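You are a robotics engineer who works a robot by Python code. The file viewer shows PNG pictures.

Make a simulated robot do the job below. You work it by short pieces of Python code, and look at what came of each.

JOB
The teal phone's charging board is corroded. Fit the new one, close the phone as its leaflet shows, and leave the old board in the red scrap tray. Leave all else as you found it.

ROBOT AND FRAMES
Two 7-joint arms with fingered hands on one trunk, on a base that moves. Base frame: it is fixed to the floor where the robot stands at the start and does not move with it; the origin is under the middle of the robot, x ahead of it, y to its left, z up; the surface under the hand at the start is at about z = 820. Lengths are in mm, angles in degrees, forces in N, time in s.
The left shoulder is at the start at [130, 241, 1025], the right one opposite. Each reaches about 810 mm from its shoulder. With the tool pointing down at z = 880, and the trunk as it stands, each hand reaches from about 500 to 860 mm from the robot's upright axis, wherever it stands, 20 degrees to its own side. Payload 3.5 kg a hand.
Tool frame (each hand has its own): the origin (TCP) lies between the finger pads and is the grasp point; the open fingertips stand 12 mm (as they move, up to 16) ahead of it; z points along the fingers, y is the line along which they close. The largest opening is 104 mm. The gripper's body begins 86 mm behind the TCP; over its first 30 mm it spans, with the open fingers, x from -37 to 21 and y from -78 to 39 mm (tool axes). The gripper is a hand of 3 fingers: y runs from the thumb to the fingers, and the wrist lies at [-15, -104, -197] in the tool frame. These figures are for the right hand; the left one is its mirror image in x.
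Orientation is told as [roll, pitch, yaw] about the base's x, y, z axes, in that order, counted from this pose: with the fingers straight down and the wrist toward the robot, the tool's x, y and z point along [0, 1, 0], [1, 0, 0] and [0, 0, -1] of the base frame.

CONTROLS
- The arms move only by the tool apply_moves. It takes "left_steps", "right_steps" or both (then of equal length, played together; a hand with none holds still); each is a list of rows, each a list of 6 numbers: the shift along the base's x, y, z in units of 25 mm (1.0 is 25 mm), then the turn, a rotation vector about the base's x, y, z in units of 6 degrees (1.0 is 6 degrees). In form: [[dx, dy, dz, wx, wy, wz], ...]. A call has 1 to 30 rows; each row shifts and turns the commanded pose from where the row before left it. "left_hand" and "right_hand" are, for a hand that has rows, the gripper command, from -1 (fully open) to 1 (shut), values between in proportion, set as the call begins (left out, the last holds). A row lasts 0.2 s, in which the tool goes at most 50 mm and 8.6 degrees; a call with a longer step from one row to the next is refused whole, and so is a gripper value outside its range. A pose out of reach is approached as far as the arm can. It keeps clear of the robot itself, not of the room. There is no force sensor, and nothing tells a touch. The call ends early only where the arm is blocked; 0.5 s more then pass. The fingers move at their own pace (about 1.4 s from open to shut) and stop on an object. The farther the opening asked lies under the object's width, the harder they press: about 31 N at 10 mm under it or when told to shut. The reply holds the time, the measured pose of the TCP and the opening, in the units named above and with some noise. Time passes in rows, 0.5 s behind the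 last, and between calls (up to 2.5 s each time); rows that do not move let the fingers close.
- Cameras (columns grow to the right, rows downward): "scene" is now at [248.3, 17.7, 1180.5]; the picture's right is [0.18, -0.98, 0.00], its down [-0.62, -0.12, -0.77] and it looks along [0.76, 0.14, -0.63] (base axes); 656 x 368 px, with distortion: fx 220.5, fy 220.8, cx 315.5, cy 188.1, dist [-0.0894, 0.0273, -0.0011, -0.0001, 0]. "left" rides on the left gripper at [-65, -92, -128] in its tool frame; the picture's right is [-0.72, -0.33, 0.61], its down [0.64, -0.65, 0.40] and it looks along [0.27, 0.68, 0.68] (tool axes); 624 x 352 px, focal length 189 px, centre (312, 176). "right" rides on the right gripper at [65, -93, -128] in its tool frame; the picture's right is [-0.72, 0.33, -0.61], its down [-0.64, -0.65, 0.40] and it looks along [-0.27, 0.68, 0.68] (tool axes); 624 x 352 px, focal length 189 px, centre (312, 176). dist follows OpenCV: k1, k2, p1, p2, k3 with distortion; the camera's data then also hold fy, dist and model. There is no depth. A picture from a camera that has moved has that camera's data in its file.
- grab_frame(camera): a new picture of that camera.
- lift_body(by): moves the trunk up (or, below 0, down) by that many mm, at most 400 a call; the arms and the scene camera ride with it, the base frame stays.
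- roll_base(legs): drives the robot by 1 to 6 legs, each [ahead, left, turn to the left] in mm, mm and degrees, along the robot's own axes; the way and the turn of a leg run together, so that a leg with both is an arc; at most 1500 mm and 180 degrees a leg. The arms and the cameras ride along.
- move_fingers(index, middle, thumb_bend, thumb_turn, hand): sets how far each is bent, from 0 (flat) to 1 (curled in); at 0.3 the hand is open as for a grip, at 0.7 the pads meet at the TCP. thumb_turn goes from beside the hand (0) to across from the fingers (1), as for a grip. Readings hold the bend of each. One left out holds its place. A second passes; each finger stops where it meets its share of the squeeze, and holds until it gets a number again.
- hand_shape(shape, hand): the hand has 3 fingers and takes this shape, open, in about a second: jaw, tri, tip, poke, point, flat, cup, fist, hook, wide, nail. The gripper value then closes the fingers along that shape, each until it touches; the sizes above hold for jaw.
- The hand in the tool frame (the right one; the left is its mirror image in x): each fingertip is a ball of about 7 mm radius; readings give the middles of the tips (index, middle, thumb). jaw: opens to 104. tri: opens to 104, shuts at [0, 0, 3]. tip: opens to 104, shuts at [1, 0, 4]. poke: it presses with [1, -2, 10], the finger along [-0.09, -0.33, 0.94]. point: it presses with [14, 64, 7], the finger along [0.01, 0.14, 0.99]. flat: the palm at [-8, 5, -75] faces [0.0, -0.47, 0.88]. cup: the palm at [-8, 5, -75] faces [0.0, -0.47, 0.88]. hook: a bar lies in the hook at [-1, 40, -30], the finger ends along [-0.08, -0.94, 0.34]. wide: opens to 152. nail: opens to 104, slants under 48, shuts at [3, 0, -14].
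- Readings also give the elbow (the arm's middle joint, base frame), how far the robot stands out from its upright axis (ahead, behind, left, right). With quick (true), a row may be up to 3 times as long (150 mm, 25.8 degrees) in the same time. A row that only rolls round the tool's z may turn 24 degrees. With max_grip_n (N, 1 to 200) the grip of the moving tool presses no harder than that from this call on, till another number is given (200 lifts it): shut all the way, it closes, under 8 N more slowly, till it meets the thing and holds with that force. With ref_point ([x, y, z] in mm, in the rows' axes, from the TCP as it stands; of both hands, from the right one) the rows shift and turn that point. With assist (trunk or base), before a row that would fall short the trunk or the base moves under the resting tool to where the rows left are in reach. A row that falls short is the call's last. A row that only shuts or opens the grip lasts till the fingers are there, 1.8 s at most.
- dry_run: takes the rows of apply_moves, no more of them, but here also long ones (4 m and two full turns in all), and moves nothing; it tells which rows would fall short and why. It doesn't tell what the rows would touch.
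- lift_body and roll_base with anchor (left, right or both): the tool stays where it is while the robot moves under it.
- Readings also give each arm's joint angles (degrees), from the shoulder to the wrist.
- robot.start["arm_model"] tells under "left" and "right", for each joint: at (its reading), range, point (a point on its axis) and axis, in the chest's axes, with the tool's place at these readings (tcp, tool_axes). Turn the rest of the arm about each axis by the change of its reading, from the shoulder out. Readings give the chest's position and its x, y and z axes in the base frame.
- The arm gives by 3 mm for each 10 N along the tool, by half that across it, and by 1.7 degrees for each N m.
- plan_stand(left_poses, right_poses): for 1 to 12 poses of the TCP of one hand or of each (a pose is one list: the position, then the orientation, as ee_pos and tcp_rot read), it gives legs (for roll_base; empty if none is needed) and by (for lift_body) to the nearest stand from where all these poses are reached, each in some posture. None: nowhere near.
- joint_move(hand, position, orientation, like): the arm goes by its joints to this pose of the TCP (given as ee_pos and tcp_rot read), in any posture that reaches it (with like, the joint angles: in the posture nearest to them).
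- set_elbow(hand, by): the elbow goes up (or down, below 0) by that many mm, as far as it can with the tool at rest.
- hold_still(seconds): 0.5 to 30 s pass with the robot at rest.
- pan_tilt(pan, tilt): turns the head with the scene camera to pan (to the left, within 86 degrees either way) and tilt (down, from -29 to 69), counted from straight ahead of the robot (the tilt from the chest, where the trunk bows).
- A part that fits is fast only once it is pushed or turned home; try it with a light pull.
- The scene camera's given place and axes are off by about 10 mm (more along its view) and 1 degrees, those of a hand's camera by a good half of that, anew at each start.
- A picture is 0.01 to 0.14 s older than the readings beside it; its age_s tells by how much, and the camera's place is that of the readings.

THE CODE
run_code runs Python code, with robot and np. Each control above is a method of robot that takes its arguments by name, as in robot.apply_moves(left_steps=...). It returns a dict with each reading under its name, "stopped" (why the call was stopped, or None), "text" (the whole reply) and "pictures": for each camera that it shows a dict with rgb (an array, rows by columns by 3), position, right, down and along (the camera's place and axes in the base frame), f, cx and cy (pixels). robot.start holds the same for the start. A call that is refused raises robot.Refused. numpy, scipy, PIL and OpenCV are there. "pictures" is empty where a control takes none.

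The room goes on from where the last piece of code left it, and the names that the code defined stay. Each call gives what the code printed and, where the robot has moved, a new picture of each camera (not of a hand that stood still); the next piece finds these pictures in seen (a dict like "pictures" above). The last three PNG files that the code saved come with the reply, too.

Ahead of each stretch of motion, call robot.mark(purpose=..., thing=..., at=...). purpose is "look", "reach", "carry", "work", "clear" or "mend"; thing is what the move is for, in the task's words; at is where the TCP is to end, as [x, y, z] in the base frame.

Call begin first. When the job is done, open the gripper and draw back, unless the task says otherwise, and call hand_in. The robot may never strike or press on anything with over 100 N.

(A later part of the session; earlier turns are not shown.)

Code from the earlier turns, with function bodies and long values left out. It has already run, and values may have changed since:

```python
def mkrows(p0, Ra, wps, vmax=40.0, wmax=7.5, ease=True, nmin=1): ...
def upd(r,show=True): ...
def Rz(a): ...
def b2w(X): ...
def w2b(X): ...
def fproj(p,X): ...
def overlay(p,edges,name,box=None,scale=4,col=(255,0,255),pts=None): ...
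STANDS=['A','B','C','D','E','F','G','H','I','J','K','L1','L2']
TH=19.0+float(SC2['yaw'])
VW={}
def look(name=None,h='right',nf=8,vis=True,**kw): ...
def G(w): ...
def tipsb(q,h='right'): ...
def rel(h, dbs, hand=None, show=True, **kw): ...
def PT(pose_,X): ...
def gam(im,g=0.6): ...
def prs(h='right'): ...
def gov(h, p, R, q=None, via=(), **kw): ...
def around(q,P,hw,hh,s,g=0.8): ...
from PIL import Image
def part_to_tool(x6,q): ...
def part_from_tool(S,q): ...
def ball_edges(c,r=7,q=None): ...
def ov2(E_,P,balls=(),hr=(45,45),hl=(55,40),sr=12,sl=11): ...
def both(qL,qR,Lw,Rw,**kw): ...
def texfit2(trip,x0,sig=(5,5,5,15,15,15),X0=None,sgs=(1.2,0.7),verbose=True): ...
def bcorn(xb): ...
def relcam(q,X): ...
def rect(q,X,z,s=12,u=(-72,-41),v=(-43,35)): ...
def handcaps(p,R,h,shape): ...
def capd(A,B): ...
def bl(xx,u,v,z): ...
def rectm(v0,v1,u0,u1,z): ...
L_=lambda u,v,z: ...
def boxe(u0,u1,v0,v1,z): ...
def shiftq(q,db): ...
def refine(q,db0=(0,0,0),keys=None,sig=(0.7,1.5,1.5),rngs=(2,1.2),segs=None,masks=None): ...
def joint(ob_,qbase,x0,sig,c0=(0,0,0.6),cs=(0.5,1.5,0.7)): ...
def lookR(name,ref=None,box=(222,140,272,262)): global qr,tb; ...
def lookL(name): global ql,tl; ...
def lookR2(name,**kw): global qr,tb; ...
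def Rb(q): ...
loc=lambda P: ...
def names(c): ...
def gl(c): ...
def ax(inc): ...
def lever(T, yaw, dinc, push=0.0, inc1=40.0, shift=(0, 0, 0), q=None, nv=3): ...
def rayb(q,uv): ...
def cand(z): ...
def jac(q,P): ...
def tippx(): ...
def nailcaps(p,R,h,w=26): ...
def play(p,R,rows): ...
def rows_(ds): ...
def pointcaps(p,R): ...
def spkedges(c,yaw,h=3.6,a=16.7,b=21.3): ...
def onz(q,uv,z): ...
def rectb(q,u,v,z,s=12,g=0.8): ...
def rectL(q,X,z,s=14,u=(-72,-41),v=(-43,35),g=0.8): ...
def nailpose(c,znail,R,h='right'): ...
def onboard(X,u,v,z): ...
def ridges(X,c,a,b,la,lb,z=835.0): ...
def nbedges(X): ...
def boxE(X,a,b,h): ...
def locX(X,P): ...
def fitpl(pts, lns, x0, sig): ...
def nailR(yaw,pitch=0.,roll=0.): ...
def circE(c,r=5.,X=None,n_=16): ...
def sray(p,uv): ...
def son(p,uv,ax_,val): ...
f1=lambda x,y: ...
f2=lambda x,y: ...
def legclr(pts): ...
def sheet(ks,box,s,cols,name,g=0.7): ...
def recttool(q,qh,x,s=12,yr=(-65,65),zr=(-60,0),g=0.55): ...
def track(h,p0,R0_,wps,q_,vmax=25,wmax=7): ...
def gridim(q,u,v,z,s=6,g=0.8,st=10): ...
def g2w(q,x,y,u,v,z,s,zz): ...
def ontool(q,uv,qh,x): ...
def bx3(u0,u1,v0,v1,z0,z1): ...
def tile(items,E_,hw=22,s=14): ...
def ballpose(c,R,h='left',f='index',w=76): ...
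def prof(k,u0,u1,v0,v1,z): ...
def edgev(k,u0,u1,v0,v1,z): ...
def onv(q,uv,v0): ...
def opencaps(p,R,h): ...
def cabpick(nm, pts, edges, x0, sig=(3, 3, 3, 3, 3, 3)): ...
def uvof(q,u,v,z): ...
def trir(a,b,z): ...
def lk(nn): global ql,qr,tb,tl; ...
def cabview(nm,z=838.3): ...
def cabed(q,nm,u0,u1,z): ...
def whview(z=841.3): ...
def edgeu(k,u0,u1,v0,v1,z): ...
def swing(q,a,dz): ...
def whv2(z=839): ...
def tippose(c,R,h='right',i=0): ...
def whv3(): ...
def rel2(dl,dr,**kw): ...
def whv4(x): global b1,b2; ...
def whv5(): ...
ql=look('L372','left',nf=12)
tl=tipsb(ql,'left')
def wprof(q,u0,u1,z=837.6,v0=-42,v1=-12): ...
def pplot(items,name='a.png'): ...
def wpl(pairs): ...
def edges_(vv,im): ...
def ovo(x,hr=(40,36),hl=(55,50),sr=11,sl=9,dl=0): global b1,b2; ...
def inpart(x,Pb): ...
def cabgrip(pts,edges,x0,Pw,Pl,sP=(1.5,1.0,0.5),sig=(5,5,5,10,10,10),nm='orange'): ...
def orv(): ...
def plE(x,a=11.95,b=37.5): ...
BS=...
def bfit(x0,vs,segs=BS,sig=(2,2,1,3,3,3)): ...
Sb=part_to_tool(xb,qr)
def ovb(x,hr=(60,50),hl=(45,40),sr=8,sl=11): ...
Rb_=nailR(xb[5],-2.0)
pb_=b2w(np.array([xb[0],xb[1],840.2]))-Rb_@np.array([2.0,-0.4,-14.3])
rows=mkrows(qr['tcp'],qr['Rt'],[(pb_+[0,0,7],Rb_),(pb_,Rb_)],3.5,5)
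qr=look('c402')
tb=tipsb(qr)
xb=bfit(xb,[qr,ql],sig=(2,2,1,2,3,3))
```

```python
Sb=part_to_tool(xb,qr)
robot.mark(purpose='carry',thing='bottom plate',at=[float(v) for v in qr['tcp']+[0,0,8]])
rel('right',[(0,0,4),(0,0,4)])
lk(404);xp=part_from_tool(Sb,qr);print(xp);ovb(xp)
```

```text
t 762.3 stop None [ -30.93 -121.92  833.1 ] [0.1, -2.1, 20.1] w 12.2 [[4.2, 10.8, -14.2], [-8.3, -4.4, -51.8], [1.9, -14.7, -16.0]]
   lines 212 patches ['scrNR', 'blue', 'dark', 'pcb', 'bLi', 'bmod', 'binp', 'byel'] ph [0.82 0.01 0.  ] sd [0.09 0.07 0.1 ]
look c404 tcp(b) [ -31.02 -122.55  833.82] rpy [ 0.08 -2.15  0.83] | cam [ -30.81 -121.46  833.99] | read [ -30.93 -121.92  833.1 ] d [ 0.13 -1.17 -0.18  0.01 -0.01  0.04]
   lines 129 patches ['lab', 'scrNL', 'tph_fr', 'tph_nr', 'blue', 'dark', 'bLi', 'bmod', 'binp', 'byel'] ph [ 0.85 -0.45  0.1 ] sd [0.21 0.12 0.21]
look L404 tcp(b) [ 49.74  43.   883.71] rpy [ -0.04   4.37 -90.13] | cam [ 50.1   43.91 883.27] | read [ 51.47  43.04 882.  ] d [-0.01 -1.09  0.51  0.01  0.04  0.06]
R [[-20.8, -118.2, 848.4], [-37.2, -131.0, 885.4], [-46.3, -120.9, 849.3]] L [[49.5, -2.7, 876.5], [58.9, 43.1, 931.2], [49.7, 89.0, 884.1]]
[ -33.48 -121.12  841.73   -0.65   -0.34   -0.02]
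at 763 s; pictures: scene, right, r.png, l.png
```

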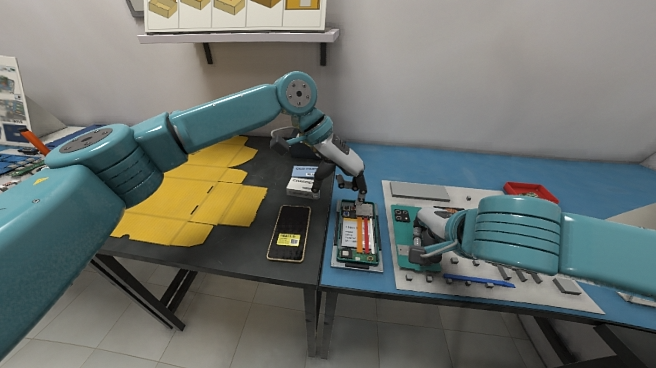

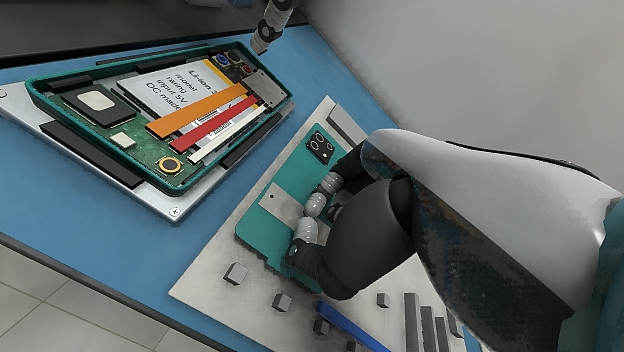

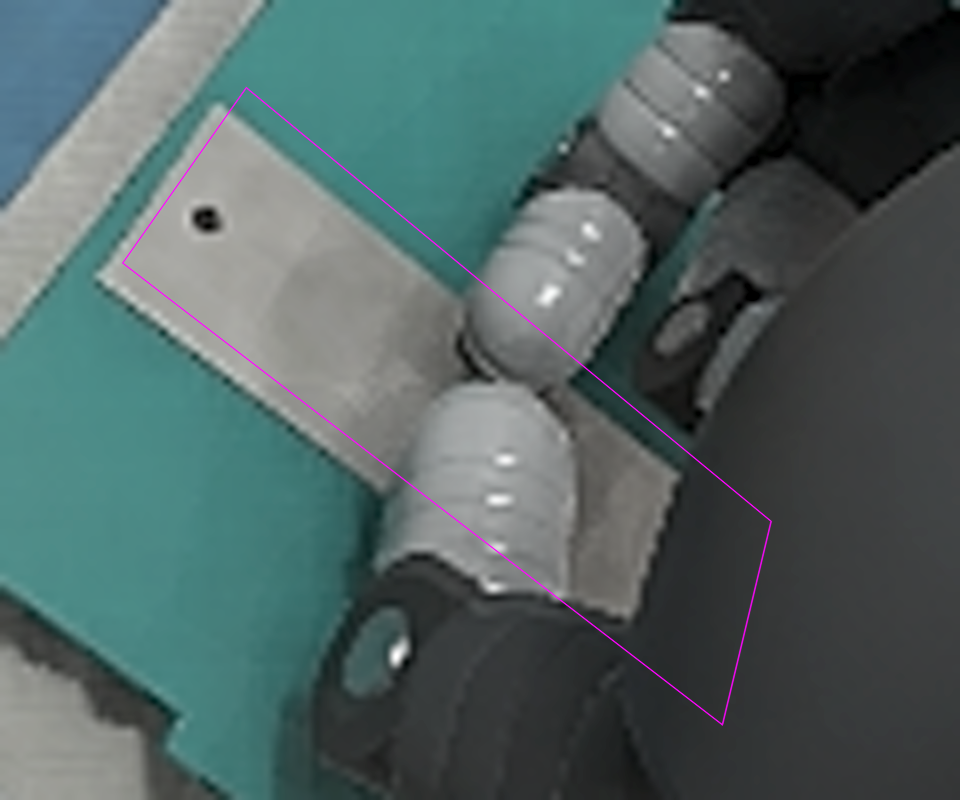

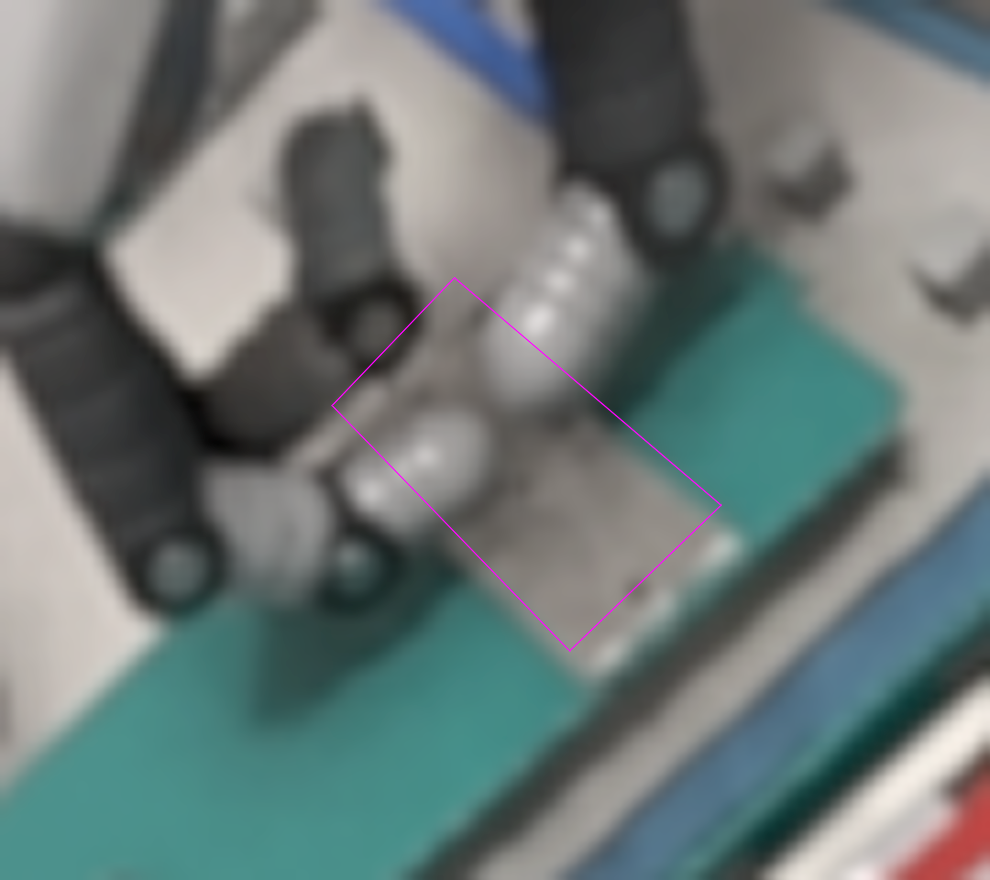

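```python
robot.mark(purpose='mend',thing='bottom plate',at=[float(v) for v in qr['tcp']+Rz(TH)@np.array([0.5,-24,-7.])])
rel('right',[(0.5,0.5,-4),(0,0,-3.2),(0,-3,0),(0,-5,0),(0,-3,0)],hand=G(9),max_grip_n=5)
lk(405);xb=bfit(np.array([-32.9,-129.5,835.8,0,0,0]),[qr],segs=BS[:3],sig=(2,4,0.1,0.2,0.2,3));ovb(xb)
```

```text
t 764.1 stop None [ -29.76 -133.45  827.2 ] [0.3, -2.3, 20.0] w 8.9 [[2.4, 12.2, -13.3], [-8.0, -4.1, -47.0], [2.6, -12.2, -15.5]]
   lines 213 patches ['scrNR', 'blue', 'dark', 'bLi', 'bmod', 'binp', 'byel'] ph [0.87 0.02 0.02] sd [0.09 0.07 0.1 ]
look c405 tcp(b) [ -30.2  -133.17  828.59] rpy [ 0.18 -2.33  0.8 ] | cam [ -29.51 -132.71  828.68] | read [ -29.76 -133.45  827.2 ] d [-0.49 -1.   -0.01  0.09  0.02  0.08]
   lines 128 patches ['lab', 'scrNL', 'tph_fr', 'tph_nr', 'blue', 'dark', 'bLi', 'bmod', 'binp', 'byel'] ph [ 0.88 -0.44  0.09] sd [0.21 0.13 0.21]
look L405 tcp(b) [ 49.53  43.14 883.7 ] rpy [ -0.02   4.33 -90.14] | cam [ 49.83  43.97 883.3 ] | read [ 51.18  43.14 882.  ] d [-0.01 -0.95  0.43 -0.01  0.02  0.05]
R [[-18.6, -130.6, 842.4], [-36.1, -141.4, 875.4], [-43.1, -130.8, 843.6]] L [[49.3, -2.5, 876.5], [58.6, 43.2, 931.2], [49.5, 89.1, 884.1]]
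plate [ -32.32 -128.4   835.81    0.02   -0.07    1.76]
at 764 s; pictures: scene, right, r.png, l.png
```

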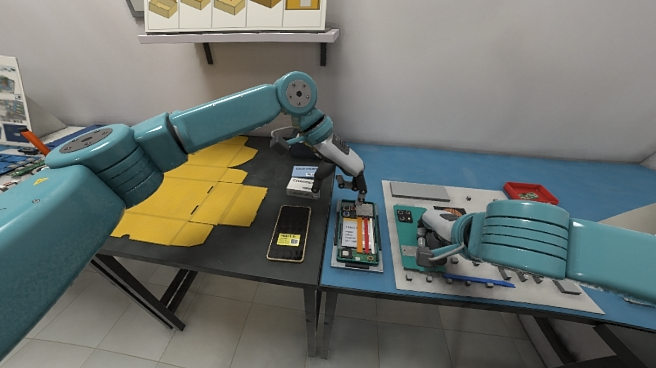

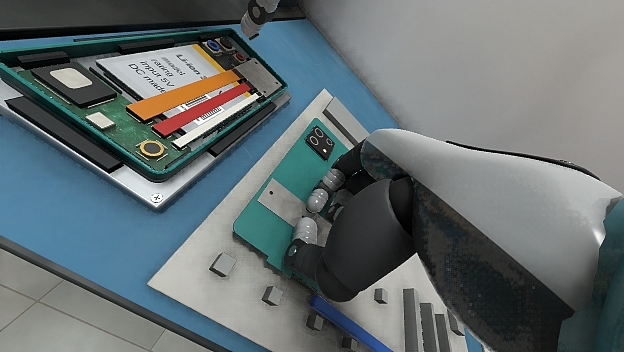

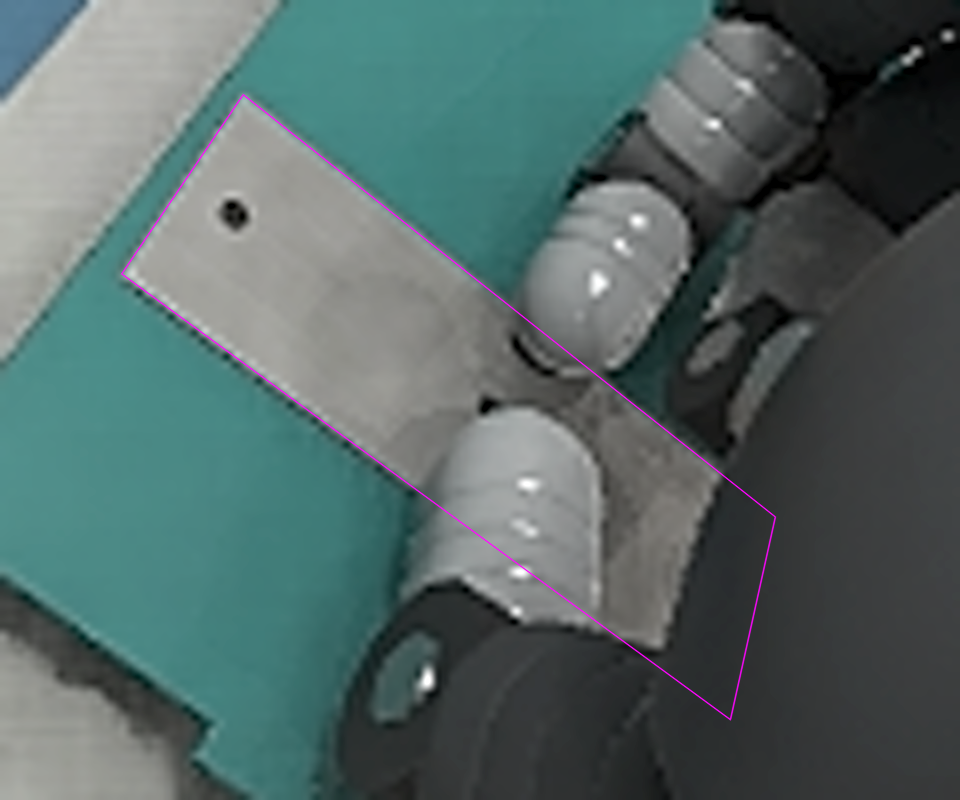

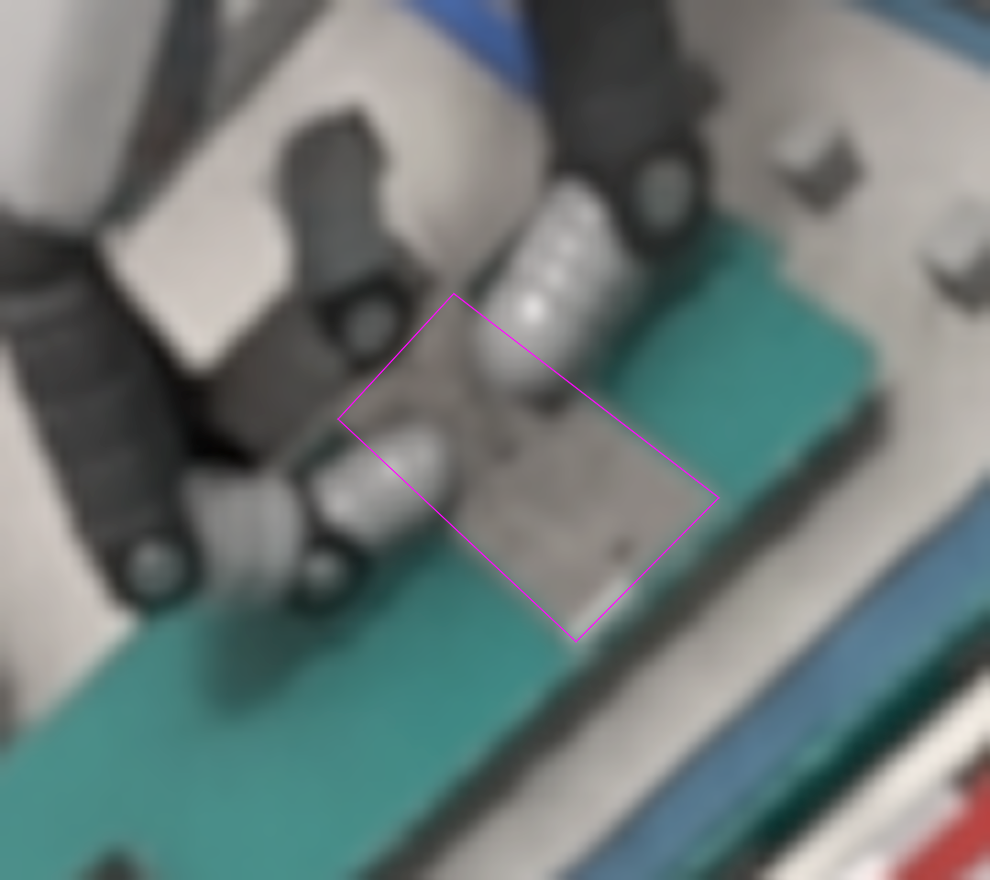

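```python
prs('right'); prs('left')
lk(406)
Image.fromarray(np.hstack([gridim(qr,(-85,115),(-180,-70),835,s=5,g=0.8,st=10),gridim(ql,(-85,115),(-180,-70),835,s=5,g=0.8,st=10),gridim(VW['c397'],(-85,115),(-180,-70),835,s=5,g=0.8,st=10)])).save('a.png')
print(STANDS)
```

```text
t 764.1 [ -29.76 -133.45  827.2 ] [0.3, -2.3, 20.0] w 8.9 [[2.4, 12.2, -13.3], [-8.0, -4.1, -47.0], [2.6, -12.2, -15.5]] [0.74, 0.93, 0.5, 1.0]
t 764.1 [ 51.18  43.14 882.  ] [-0.1, 4.3, -71.0] w 76.0 [[-0.1, 46.1, 3.7], [9.1, -3.7, -47.4], [-0.1, -45.9, 3.1]] [0.4, 0.93, 0.4, 0.99]
   lines 213 patches ['scrNR', 'blue', 'dark', 'bLi', 'bmod', 'binp', 'byel'] ph [0.87 0.02 0.02] sd [0.09 0.07 0.1 ]
look c406 tcp(b) [ -30.2  -133.16  828.6 ] rpy [ 0.18 -2.33  0.8 ] | cam [ -29.51 -132.71  828.68] | read [ -29.76 -133.45  827.2 ] d [-0.49 -0.99 -0.01  0.09  0.02  0.08]
   lines 128 patches ['lab', 'scrNL', 'tph_fr', 'tph_nr', 'blue', 'dark', 'bLi', 'bmod', 'binp', 'byel'] ph [ 0.88 -0.45  0.09] sd [0.21 0.13 0.21]
look L406 tcp(b) [ 49.53  43.11 883.71] rpy [ -0.03   4.36 -90.14] | cam [ 49.83  43.97 883.3 ] | read [ 51.18  43.14 882.  ] d [ 0.03 -1.03  0.47  0.02  0.03  0.05]
R [[-18.6, -130.6, 842.4], [-36.1, -141.4, 875.4], [-43.1, -130.8, 843.6]] L [[49.3, -2.6, 876.5], [58.7, 43.2, 931.2], [49.5, 89.1, 884.1]]
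['A', 'B', 'C', 'D', 'E', 'F', 'G', 'H', 'I', 'J', 'L1', 'L2']
at 764 s; pictures: a.png
```

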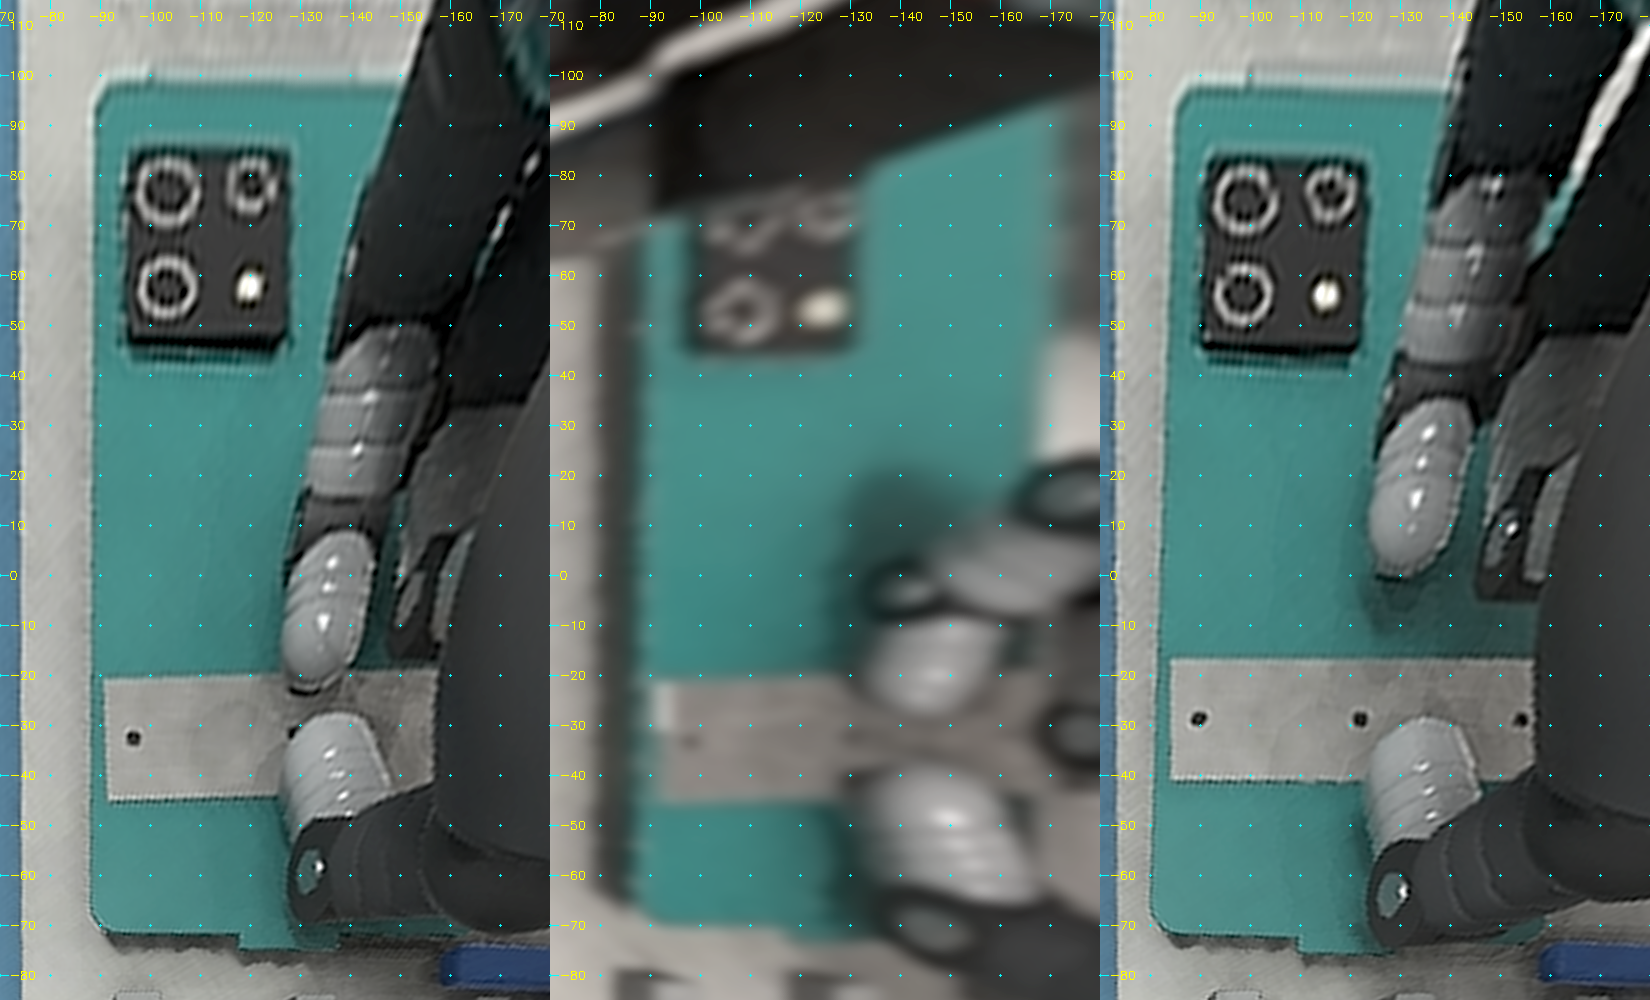

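```python
RL_=nailR(-90,6);pL_=ballpose((63,-112,848.5),RL_)
print(w2b(pL_),capd(nailcaps(qr['tcp'],qr['Rt'],'right',9),opencaps(pL_,RL_,'left')),capd(nailcaps(qr['tcp']+Rz(TH)@np.array([0,-48,0]),qr['Rt'],'right',30),opencaps(pL_,RL_,'left')))
gov('left',pL_,RL_,ql,via=[(pL_+Rz(TH)@np.array([-2,14,16.]),RL_)],vmax=25,mark=('reach','back cover'))
lk(407)
_,b1=around(qr,np.array([62,-112,840.]),35,30,1);Image.fromarray(gam(overlay(qr,ball_edges(tl[0],7,qr),None,b1,12),0.8)).save('r.png')
```

```text
[ 62.7  -68.66 857.08] (np.float64(28.0), 1, 2) (np.float64(29.2), 1, 1)
t 765.8 [ 63.66 -69.16 854.1 ] [0.0, 5.8, -70.7] w 76.0 [[0.2, 44.9, 4.2], [9.1, -3.7, -47.4], [-0.1, -45.9, 3.1]] [0.4, 0.93, 0.4, 0.99]
   lines 213 patches ['scrNR', 'dark', 'bLi', 'bmod', 'binp'] ph [0.95 0.02 0.03] sd [0.09 0.06 0.1 ]
look c407 tcp(b) [ -30.13 -133.38  828.7 ] rpy [ 0.17 -2.31  0.73] | cam [ -29.39 -132.89  828.79] | read [ -29.61 -133.61  827.3 ] d [-0.5  -1.    0.    0.1   0.03  0.05]
   lines 161 patches ['blue', 'bLi', 'bmod', 'binp', 'byel'] ph [ 0.86 -0.19  0.03] sd [0.19 0.13 0.13]
look L407 tcp(b) [ 63.   -70.36 856.61] rpy [  0.04   5.84 -89.93] | cam [ 63.68 -69.65 855.08] | read [ 63.66 -69.16 854.1 ] d [-0.54 -0.98  1.49  0.01 -0.03  0.05]
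R [[-18.5, -130.9, 842.5], [-36.0, -141.6, 875.5], [-42.9, -132.3, 843.5]] L [[63.3, -114.6, 847.9], [72.1, -71.5, 904.2], [62.8, -24.4, 858.2]]
at 766 s; pictures: scene, left, r.png
```

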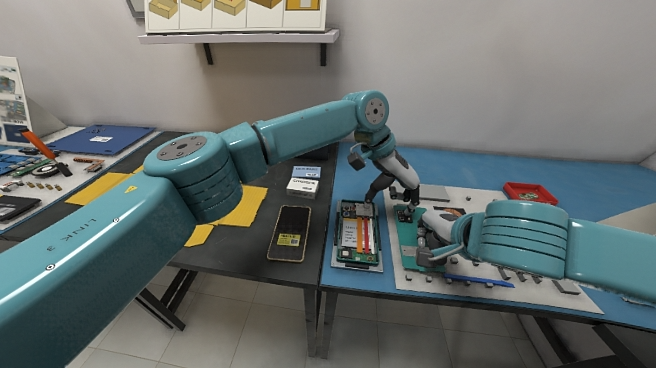

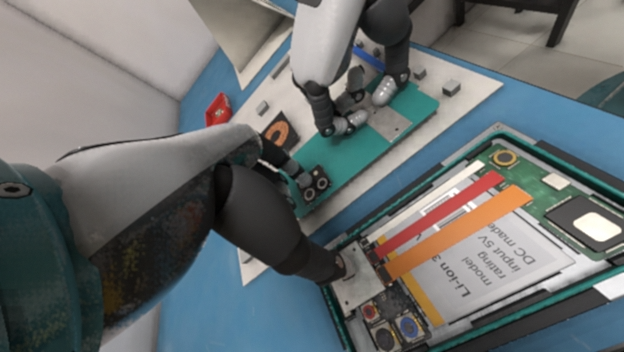

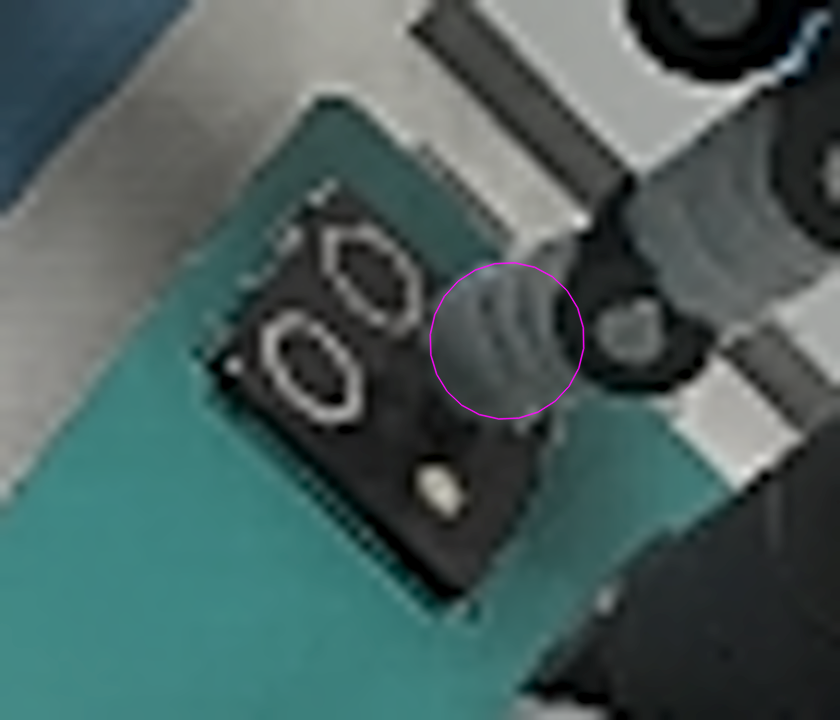

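```python
robot.mark(purpose='work',thing='bottom plate',at=[float(v) for v in qr['tcp']+Rz(TH)@np.array([0,-22,0.])])
Z=(0,0,0)
rel2([(0,1,-4),(0,0,-3.5),(0,0,-2.5)],[Z,Z,Z,Z,(0,-3,0.3),(0,-5,0),(0,-4,0)])
lk(408);xb=bfit(np.array([-32.3,-139,835.8,0,0,1.7]),[qr],segs=BS[:3],sig=(2,4,0.1,0.2,0.2,3));ovb(xb)
```

```text
stop None
t 767.7 [ 63.06 -68.74 852.3 ] [0.1, 4.3, -70.7] w 77.1 [[0.2, 44.9, 4.2], [9.1, -3.7, -47.4], [-0.1, -45.9, 3.1]] [0.4, 0.93, 0.4, 0.99]
t 767.7 [ -30.36 -143.94  827.8 ] [0.0, -2.5, 20.1] w 9.6 [[2.4, 12.2, -13.3], [-8.0, -4.1, -47.0], [2.5, -12.7, -15.3]] [0.74, 0.93, 0.5, 1.0]
   lines 222 patches ['scrNR', 'dark', 'bLi', 'bmod', 'binp', 'byel'] ph [ 0.84 -0.   -0.  ] sd [0.09 0.07 0.11]
look c408 tcp(b) [ -30.58 -144.44  828.55] rpy [ 0.19 -2.36  0.89] | cam [ -32.05 -143.55  828.86] | read [ -30.36 -143.94  827.8 ] d [ 1.67 -0.52 -0.28  0.07 -0.    0.01]
   lines 160 patches ['blue', 'bLi', 'bmod', 'binp', 'byel'] ph [0.78 0.32 0.04] sd [0.21 0.13 0.24]
look L408 tcp(b) [ 62.47 -69.56 854.39] rpy [  0.09   4.35 -89.87] | cam [ 63.88 -68.31 853.35] | read [ 63.06 -68.74 852.3 ] d [-1.02 -1.5   0.93 -0.06 -0.04  0.01]
R [[-19.0, -141.9, 842.3], [-36.5, -152.7, 875.3], [-43.9, -142.2, 843.3]] L [[62.8, -114.0, 846.8], [71.5, -69.4, 902.0], [62.3, -23.6, 854.8]]
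plate [ -31.95 -138.17  835.81    0.02   -0.05    1.76]
at 768 s; pictures: scene, right, r.png, l.png
```

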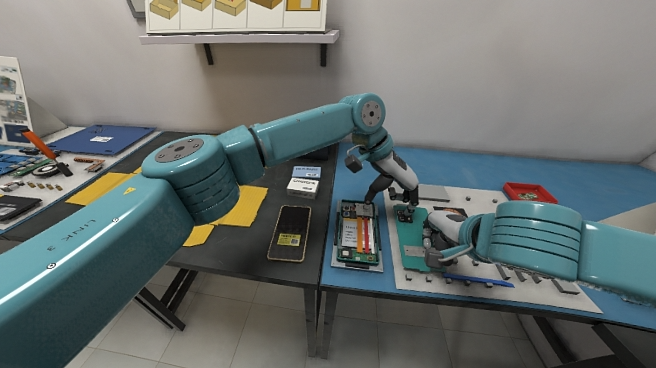

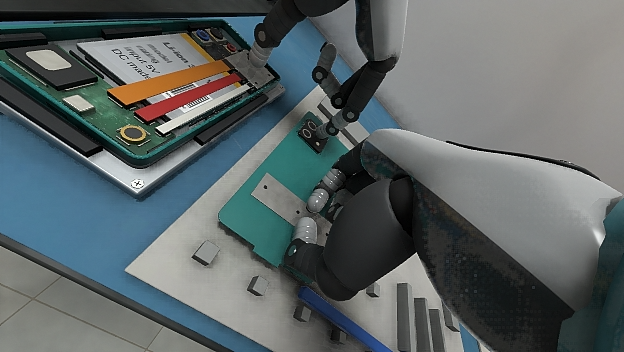

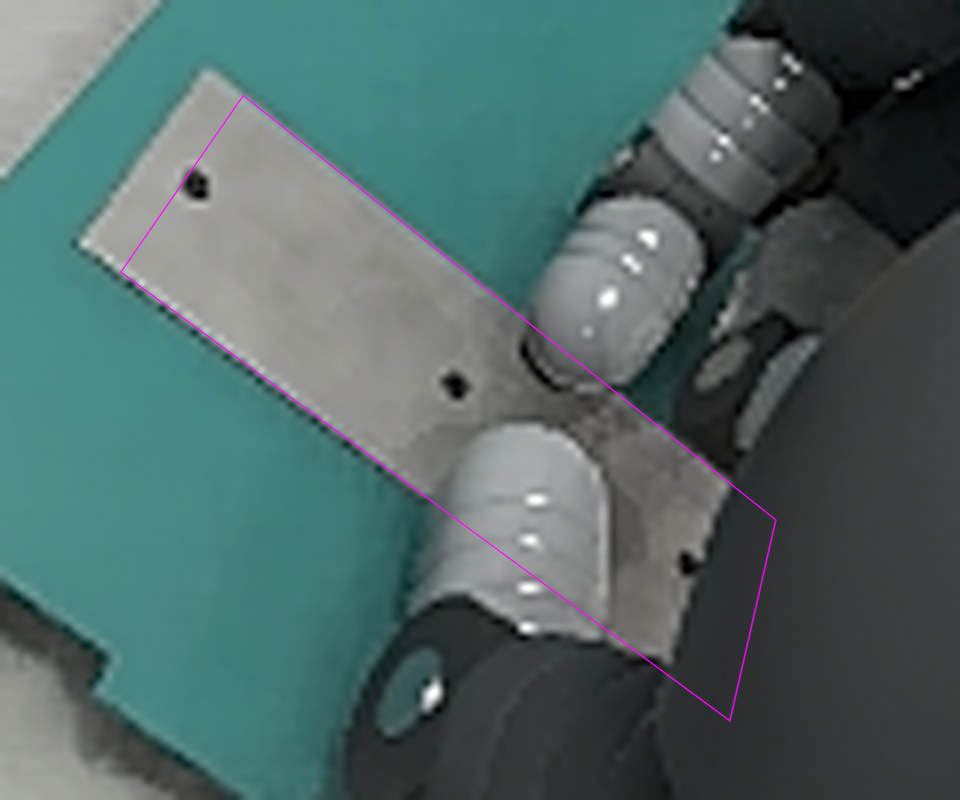

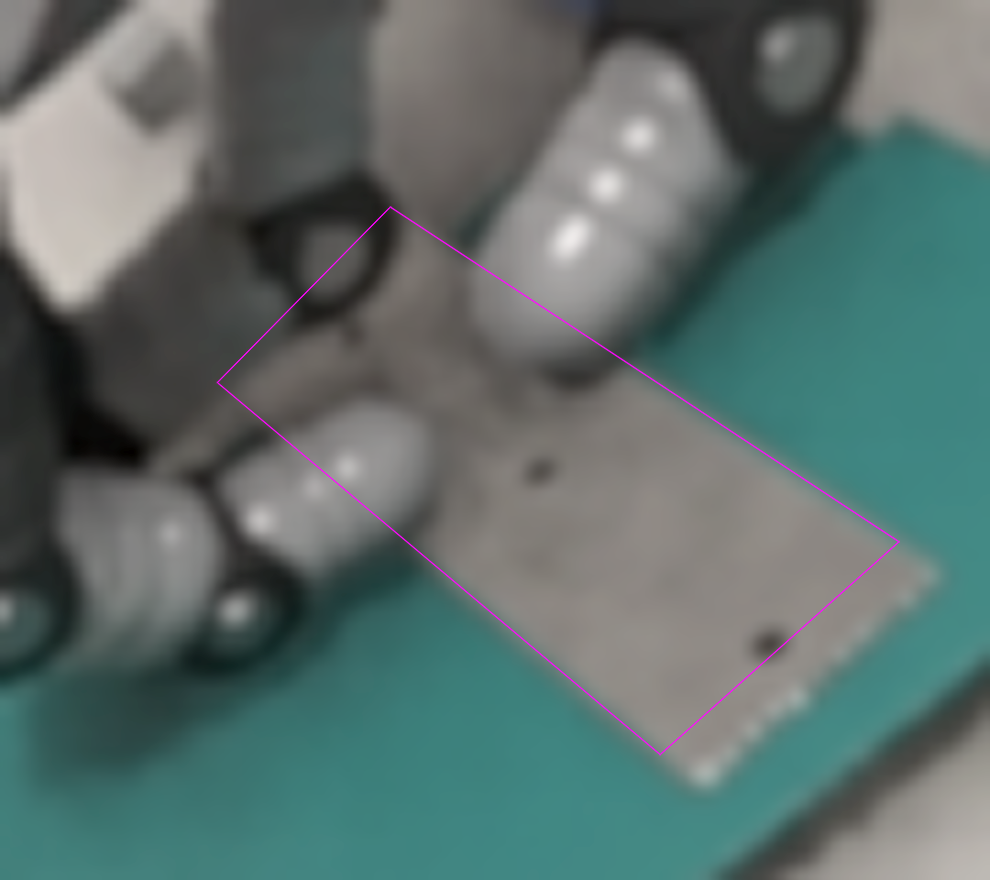

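```python
R_=nailR(0.8,9);pa_=tippose((-31.0,-135,845.8),R_);pb_=tippose((-31.0,-137,840.2),R_);pc_=tippose((-31.0,-150,840.2),R_)
gov('right',pc_,R_,qr,via=[(qr['tcp']+[0,0,4],qr['Rt']),(pa_,R_),(pb_,R_)],vmax=5,wmax=6,mark=('work','bottom plate'))
lk(409)
def bholes(x0):
    # plate pose from its outline, searching v first
    best=None
    for dv in np.arange(-12,13,2.):
        x=np.array(x0,float)+[0,dv,0,0,0,0];P=PT(x,[[0,32,0]]);uv=fproj(qr,P)[0].round().astype(int);s=np.asarray(qr['rgb'],float)[uv[1]-1:uv[1]+2,uv[0]-1:uv[0]+2].mean()
        ring=np.mean([np.asarray(qr['rgb'],float)[tuple(fproj(qr,PT(x,[[a,32+b,0]]))[0].round().astype(int)[::-1])].mean() for a,b in ((4,0),(-4,0),(0,4),(0,-4))])
        if best is None or ring-s>best[0]: best=(ring-s,x)
    return bfit(best[1],[qr],segs=BS[:3],sig=(2,4,0.1,0.2,0.2,3))
xb=bholes(np.array([-32.3,-140,835.8,0,0,1.7]));ovb(xb)
```

```text
t 770.0 [ -46.61 -152.88  830.1 ] [0.3, 8.7, 20.3] w 9.2 [[2.7, 11.1, -14.0], [-8.0, -4.1, -47.0], [2.1, -13.4, -14.5]] [0.74, 0.93, 0.5, 1.0]
   lines 202 patches ['scrNR', 'pcb', 'bLi', 'bmod', 'binp', 'byel'] ph [0.84 0.04 0.03] sd [0.11 0.07 0.08]
look c409 tcp(b) [ -46.22 -152.46  830.07] rpy [0.36 8.82 1.07] | cam [ -46.26 -152.46  830.52] | read [ -46.61 -152.88  830.1 ] d [ 0.12 -0.21 -0.35  0.07  0.05  0.05]
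   lines 172 patches ['blue', 'bLi', 'bmod', 'binp', 'byel'] ph [0.82 0.27 0.04] sd [0.21 0.13 0.23]
look L409 tcp(b) [ 62.28 -69.4  854.63] rpy [  0.2    4.36 -89.85] | cam [ 63.69 -68.08 853.54] | read [ 62.85 -68.45 852.5 ] d [-0.99 -1.54  0.96 -0.06 -0.05 -0.02]
R [[-33.2, -149.6, 842.2], [-42.9, -160.7, 877.1], [-57.3, -150.7, 846.5]] L [[62.6, -113.9, 847.0], [71.2, -69.3, 902.2], [62.1, -23.4, 855.0]]
plate [ -35.68 -138.65  835.79   -0.01    0.      2.75]
at 770 s; pictures: scene, right, r.png, l.png
```

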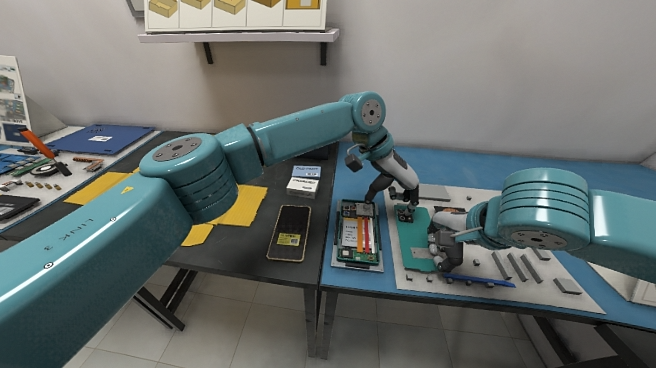

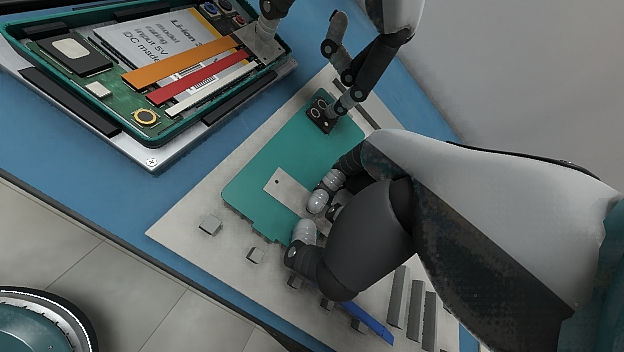

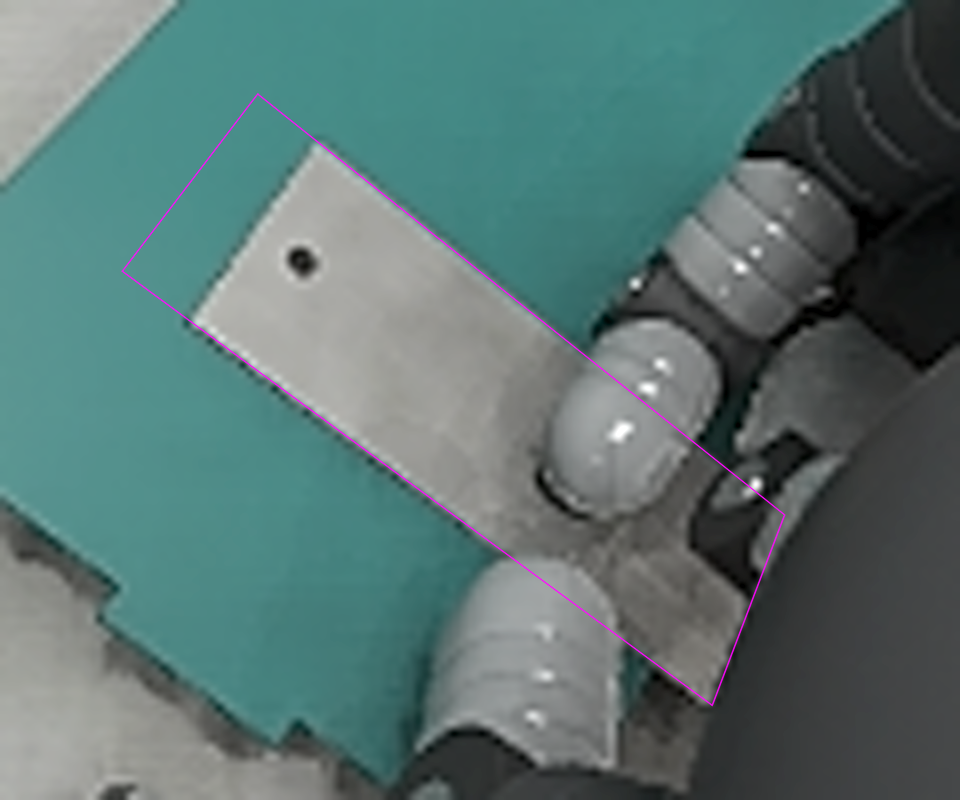

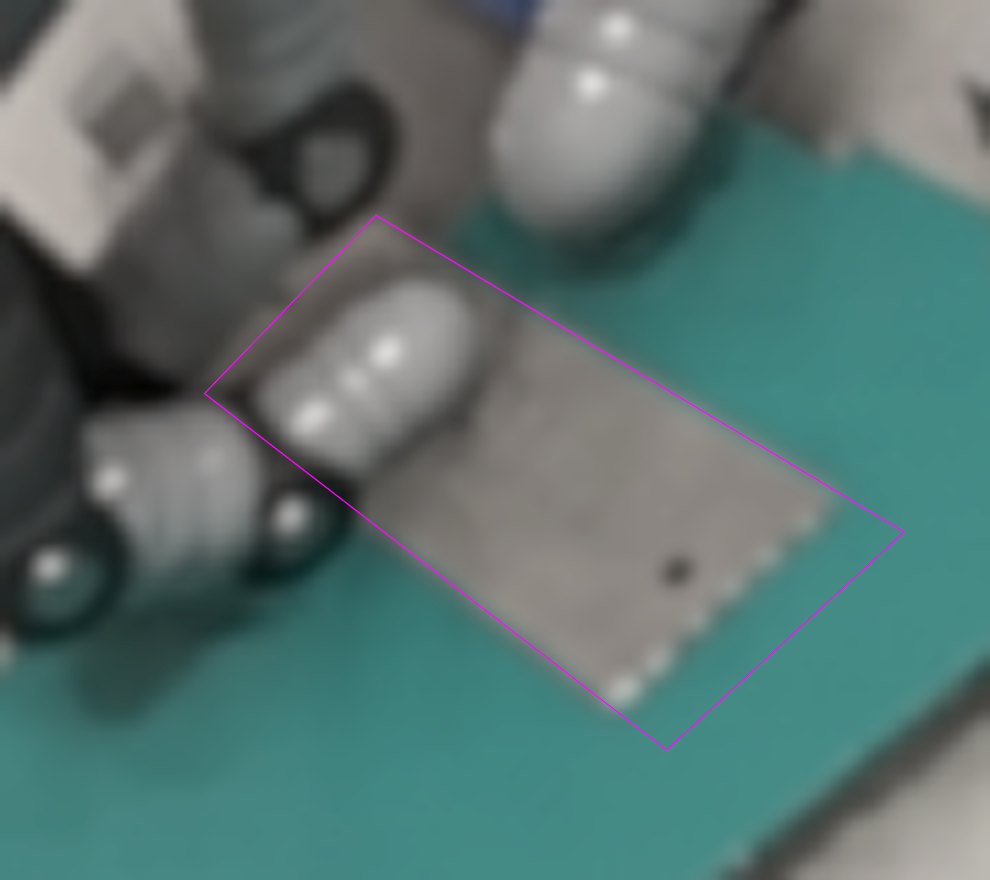

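```python
rel('right',[(0.5,-4,0),(0.5,-4.5,0)])
lk(410);xb=bfit(np.array([-34.8,-157,835.8,0,0,2.7]),[qr],segs=BS[:3],sig=(2,4,0.1,0.2,0.2,3));ovb(xb)
Image.fromarray(np.hstack([gridim(qr,(-95,20),(-215,-80),835,s=5,g=0.8,st=10),gridim(VW['c384'],(-95,20),(-215,-80),835,s=5,g=0.8,st=10)])).save('a.png')
```

```text
t 770.8 stop None [ -42.87 -160.97  830.5 ] [0.4, 8.6, 20.2] w 10.0 [[3.1, 12.3, -12.7], [-8.0, -4.1, -47.0], [2.1, -13.4, -14.5]]
   lines 195 patches ['scrNR', 'bLi', 'bmod', 'binp'] ph [ 0.76 -0.14 -0.03] sd [0.12 0.1  0.14]
look c410 tcp(b) [ -44.18 -160.61  831.16] rpy [0.29 8.8  1.03] | cam [ -44.02 -159.53  831.05] | read [ -42.87 -160.97  830.5 ] d [ 0.14 -1.33  0.15  0.07 -0.01  0.07]
   lines 169 patches ['blue', 'bLi', 'bmod', 'binp', 'byel'] ph [0.97 0.31 0.06] sd [0.21 0.14 0.24]
look L410 tcp(b) [ 62.45 -69.94 854.77] rpy [  0.2    4.38 -89.87] | cam [ 63.86 -69.45 854.18] | read [ 62.87 -68.99 852.5 ] d [-1.33 -1.01  0.52 -0.03 -0.03  0.1 ]
R [[-30.1, -157.3, 841.8], [-40.9, -168.8, 878.2], [-55.2, -158.8, 847.6]] L [[62.8, -114.4, 847.2], [71.4, -69.9, 902.3], [62.3, -23.9, 855.2]]
plate [ -33.58 -156.82  835.8     0.      0.02    3.13]
at 771 s; pictures: scene, right, r.png, l.png, a.png
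```

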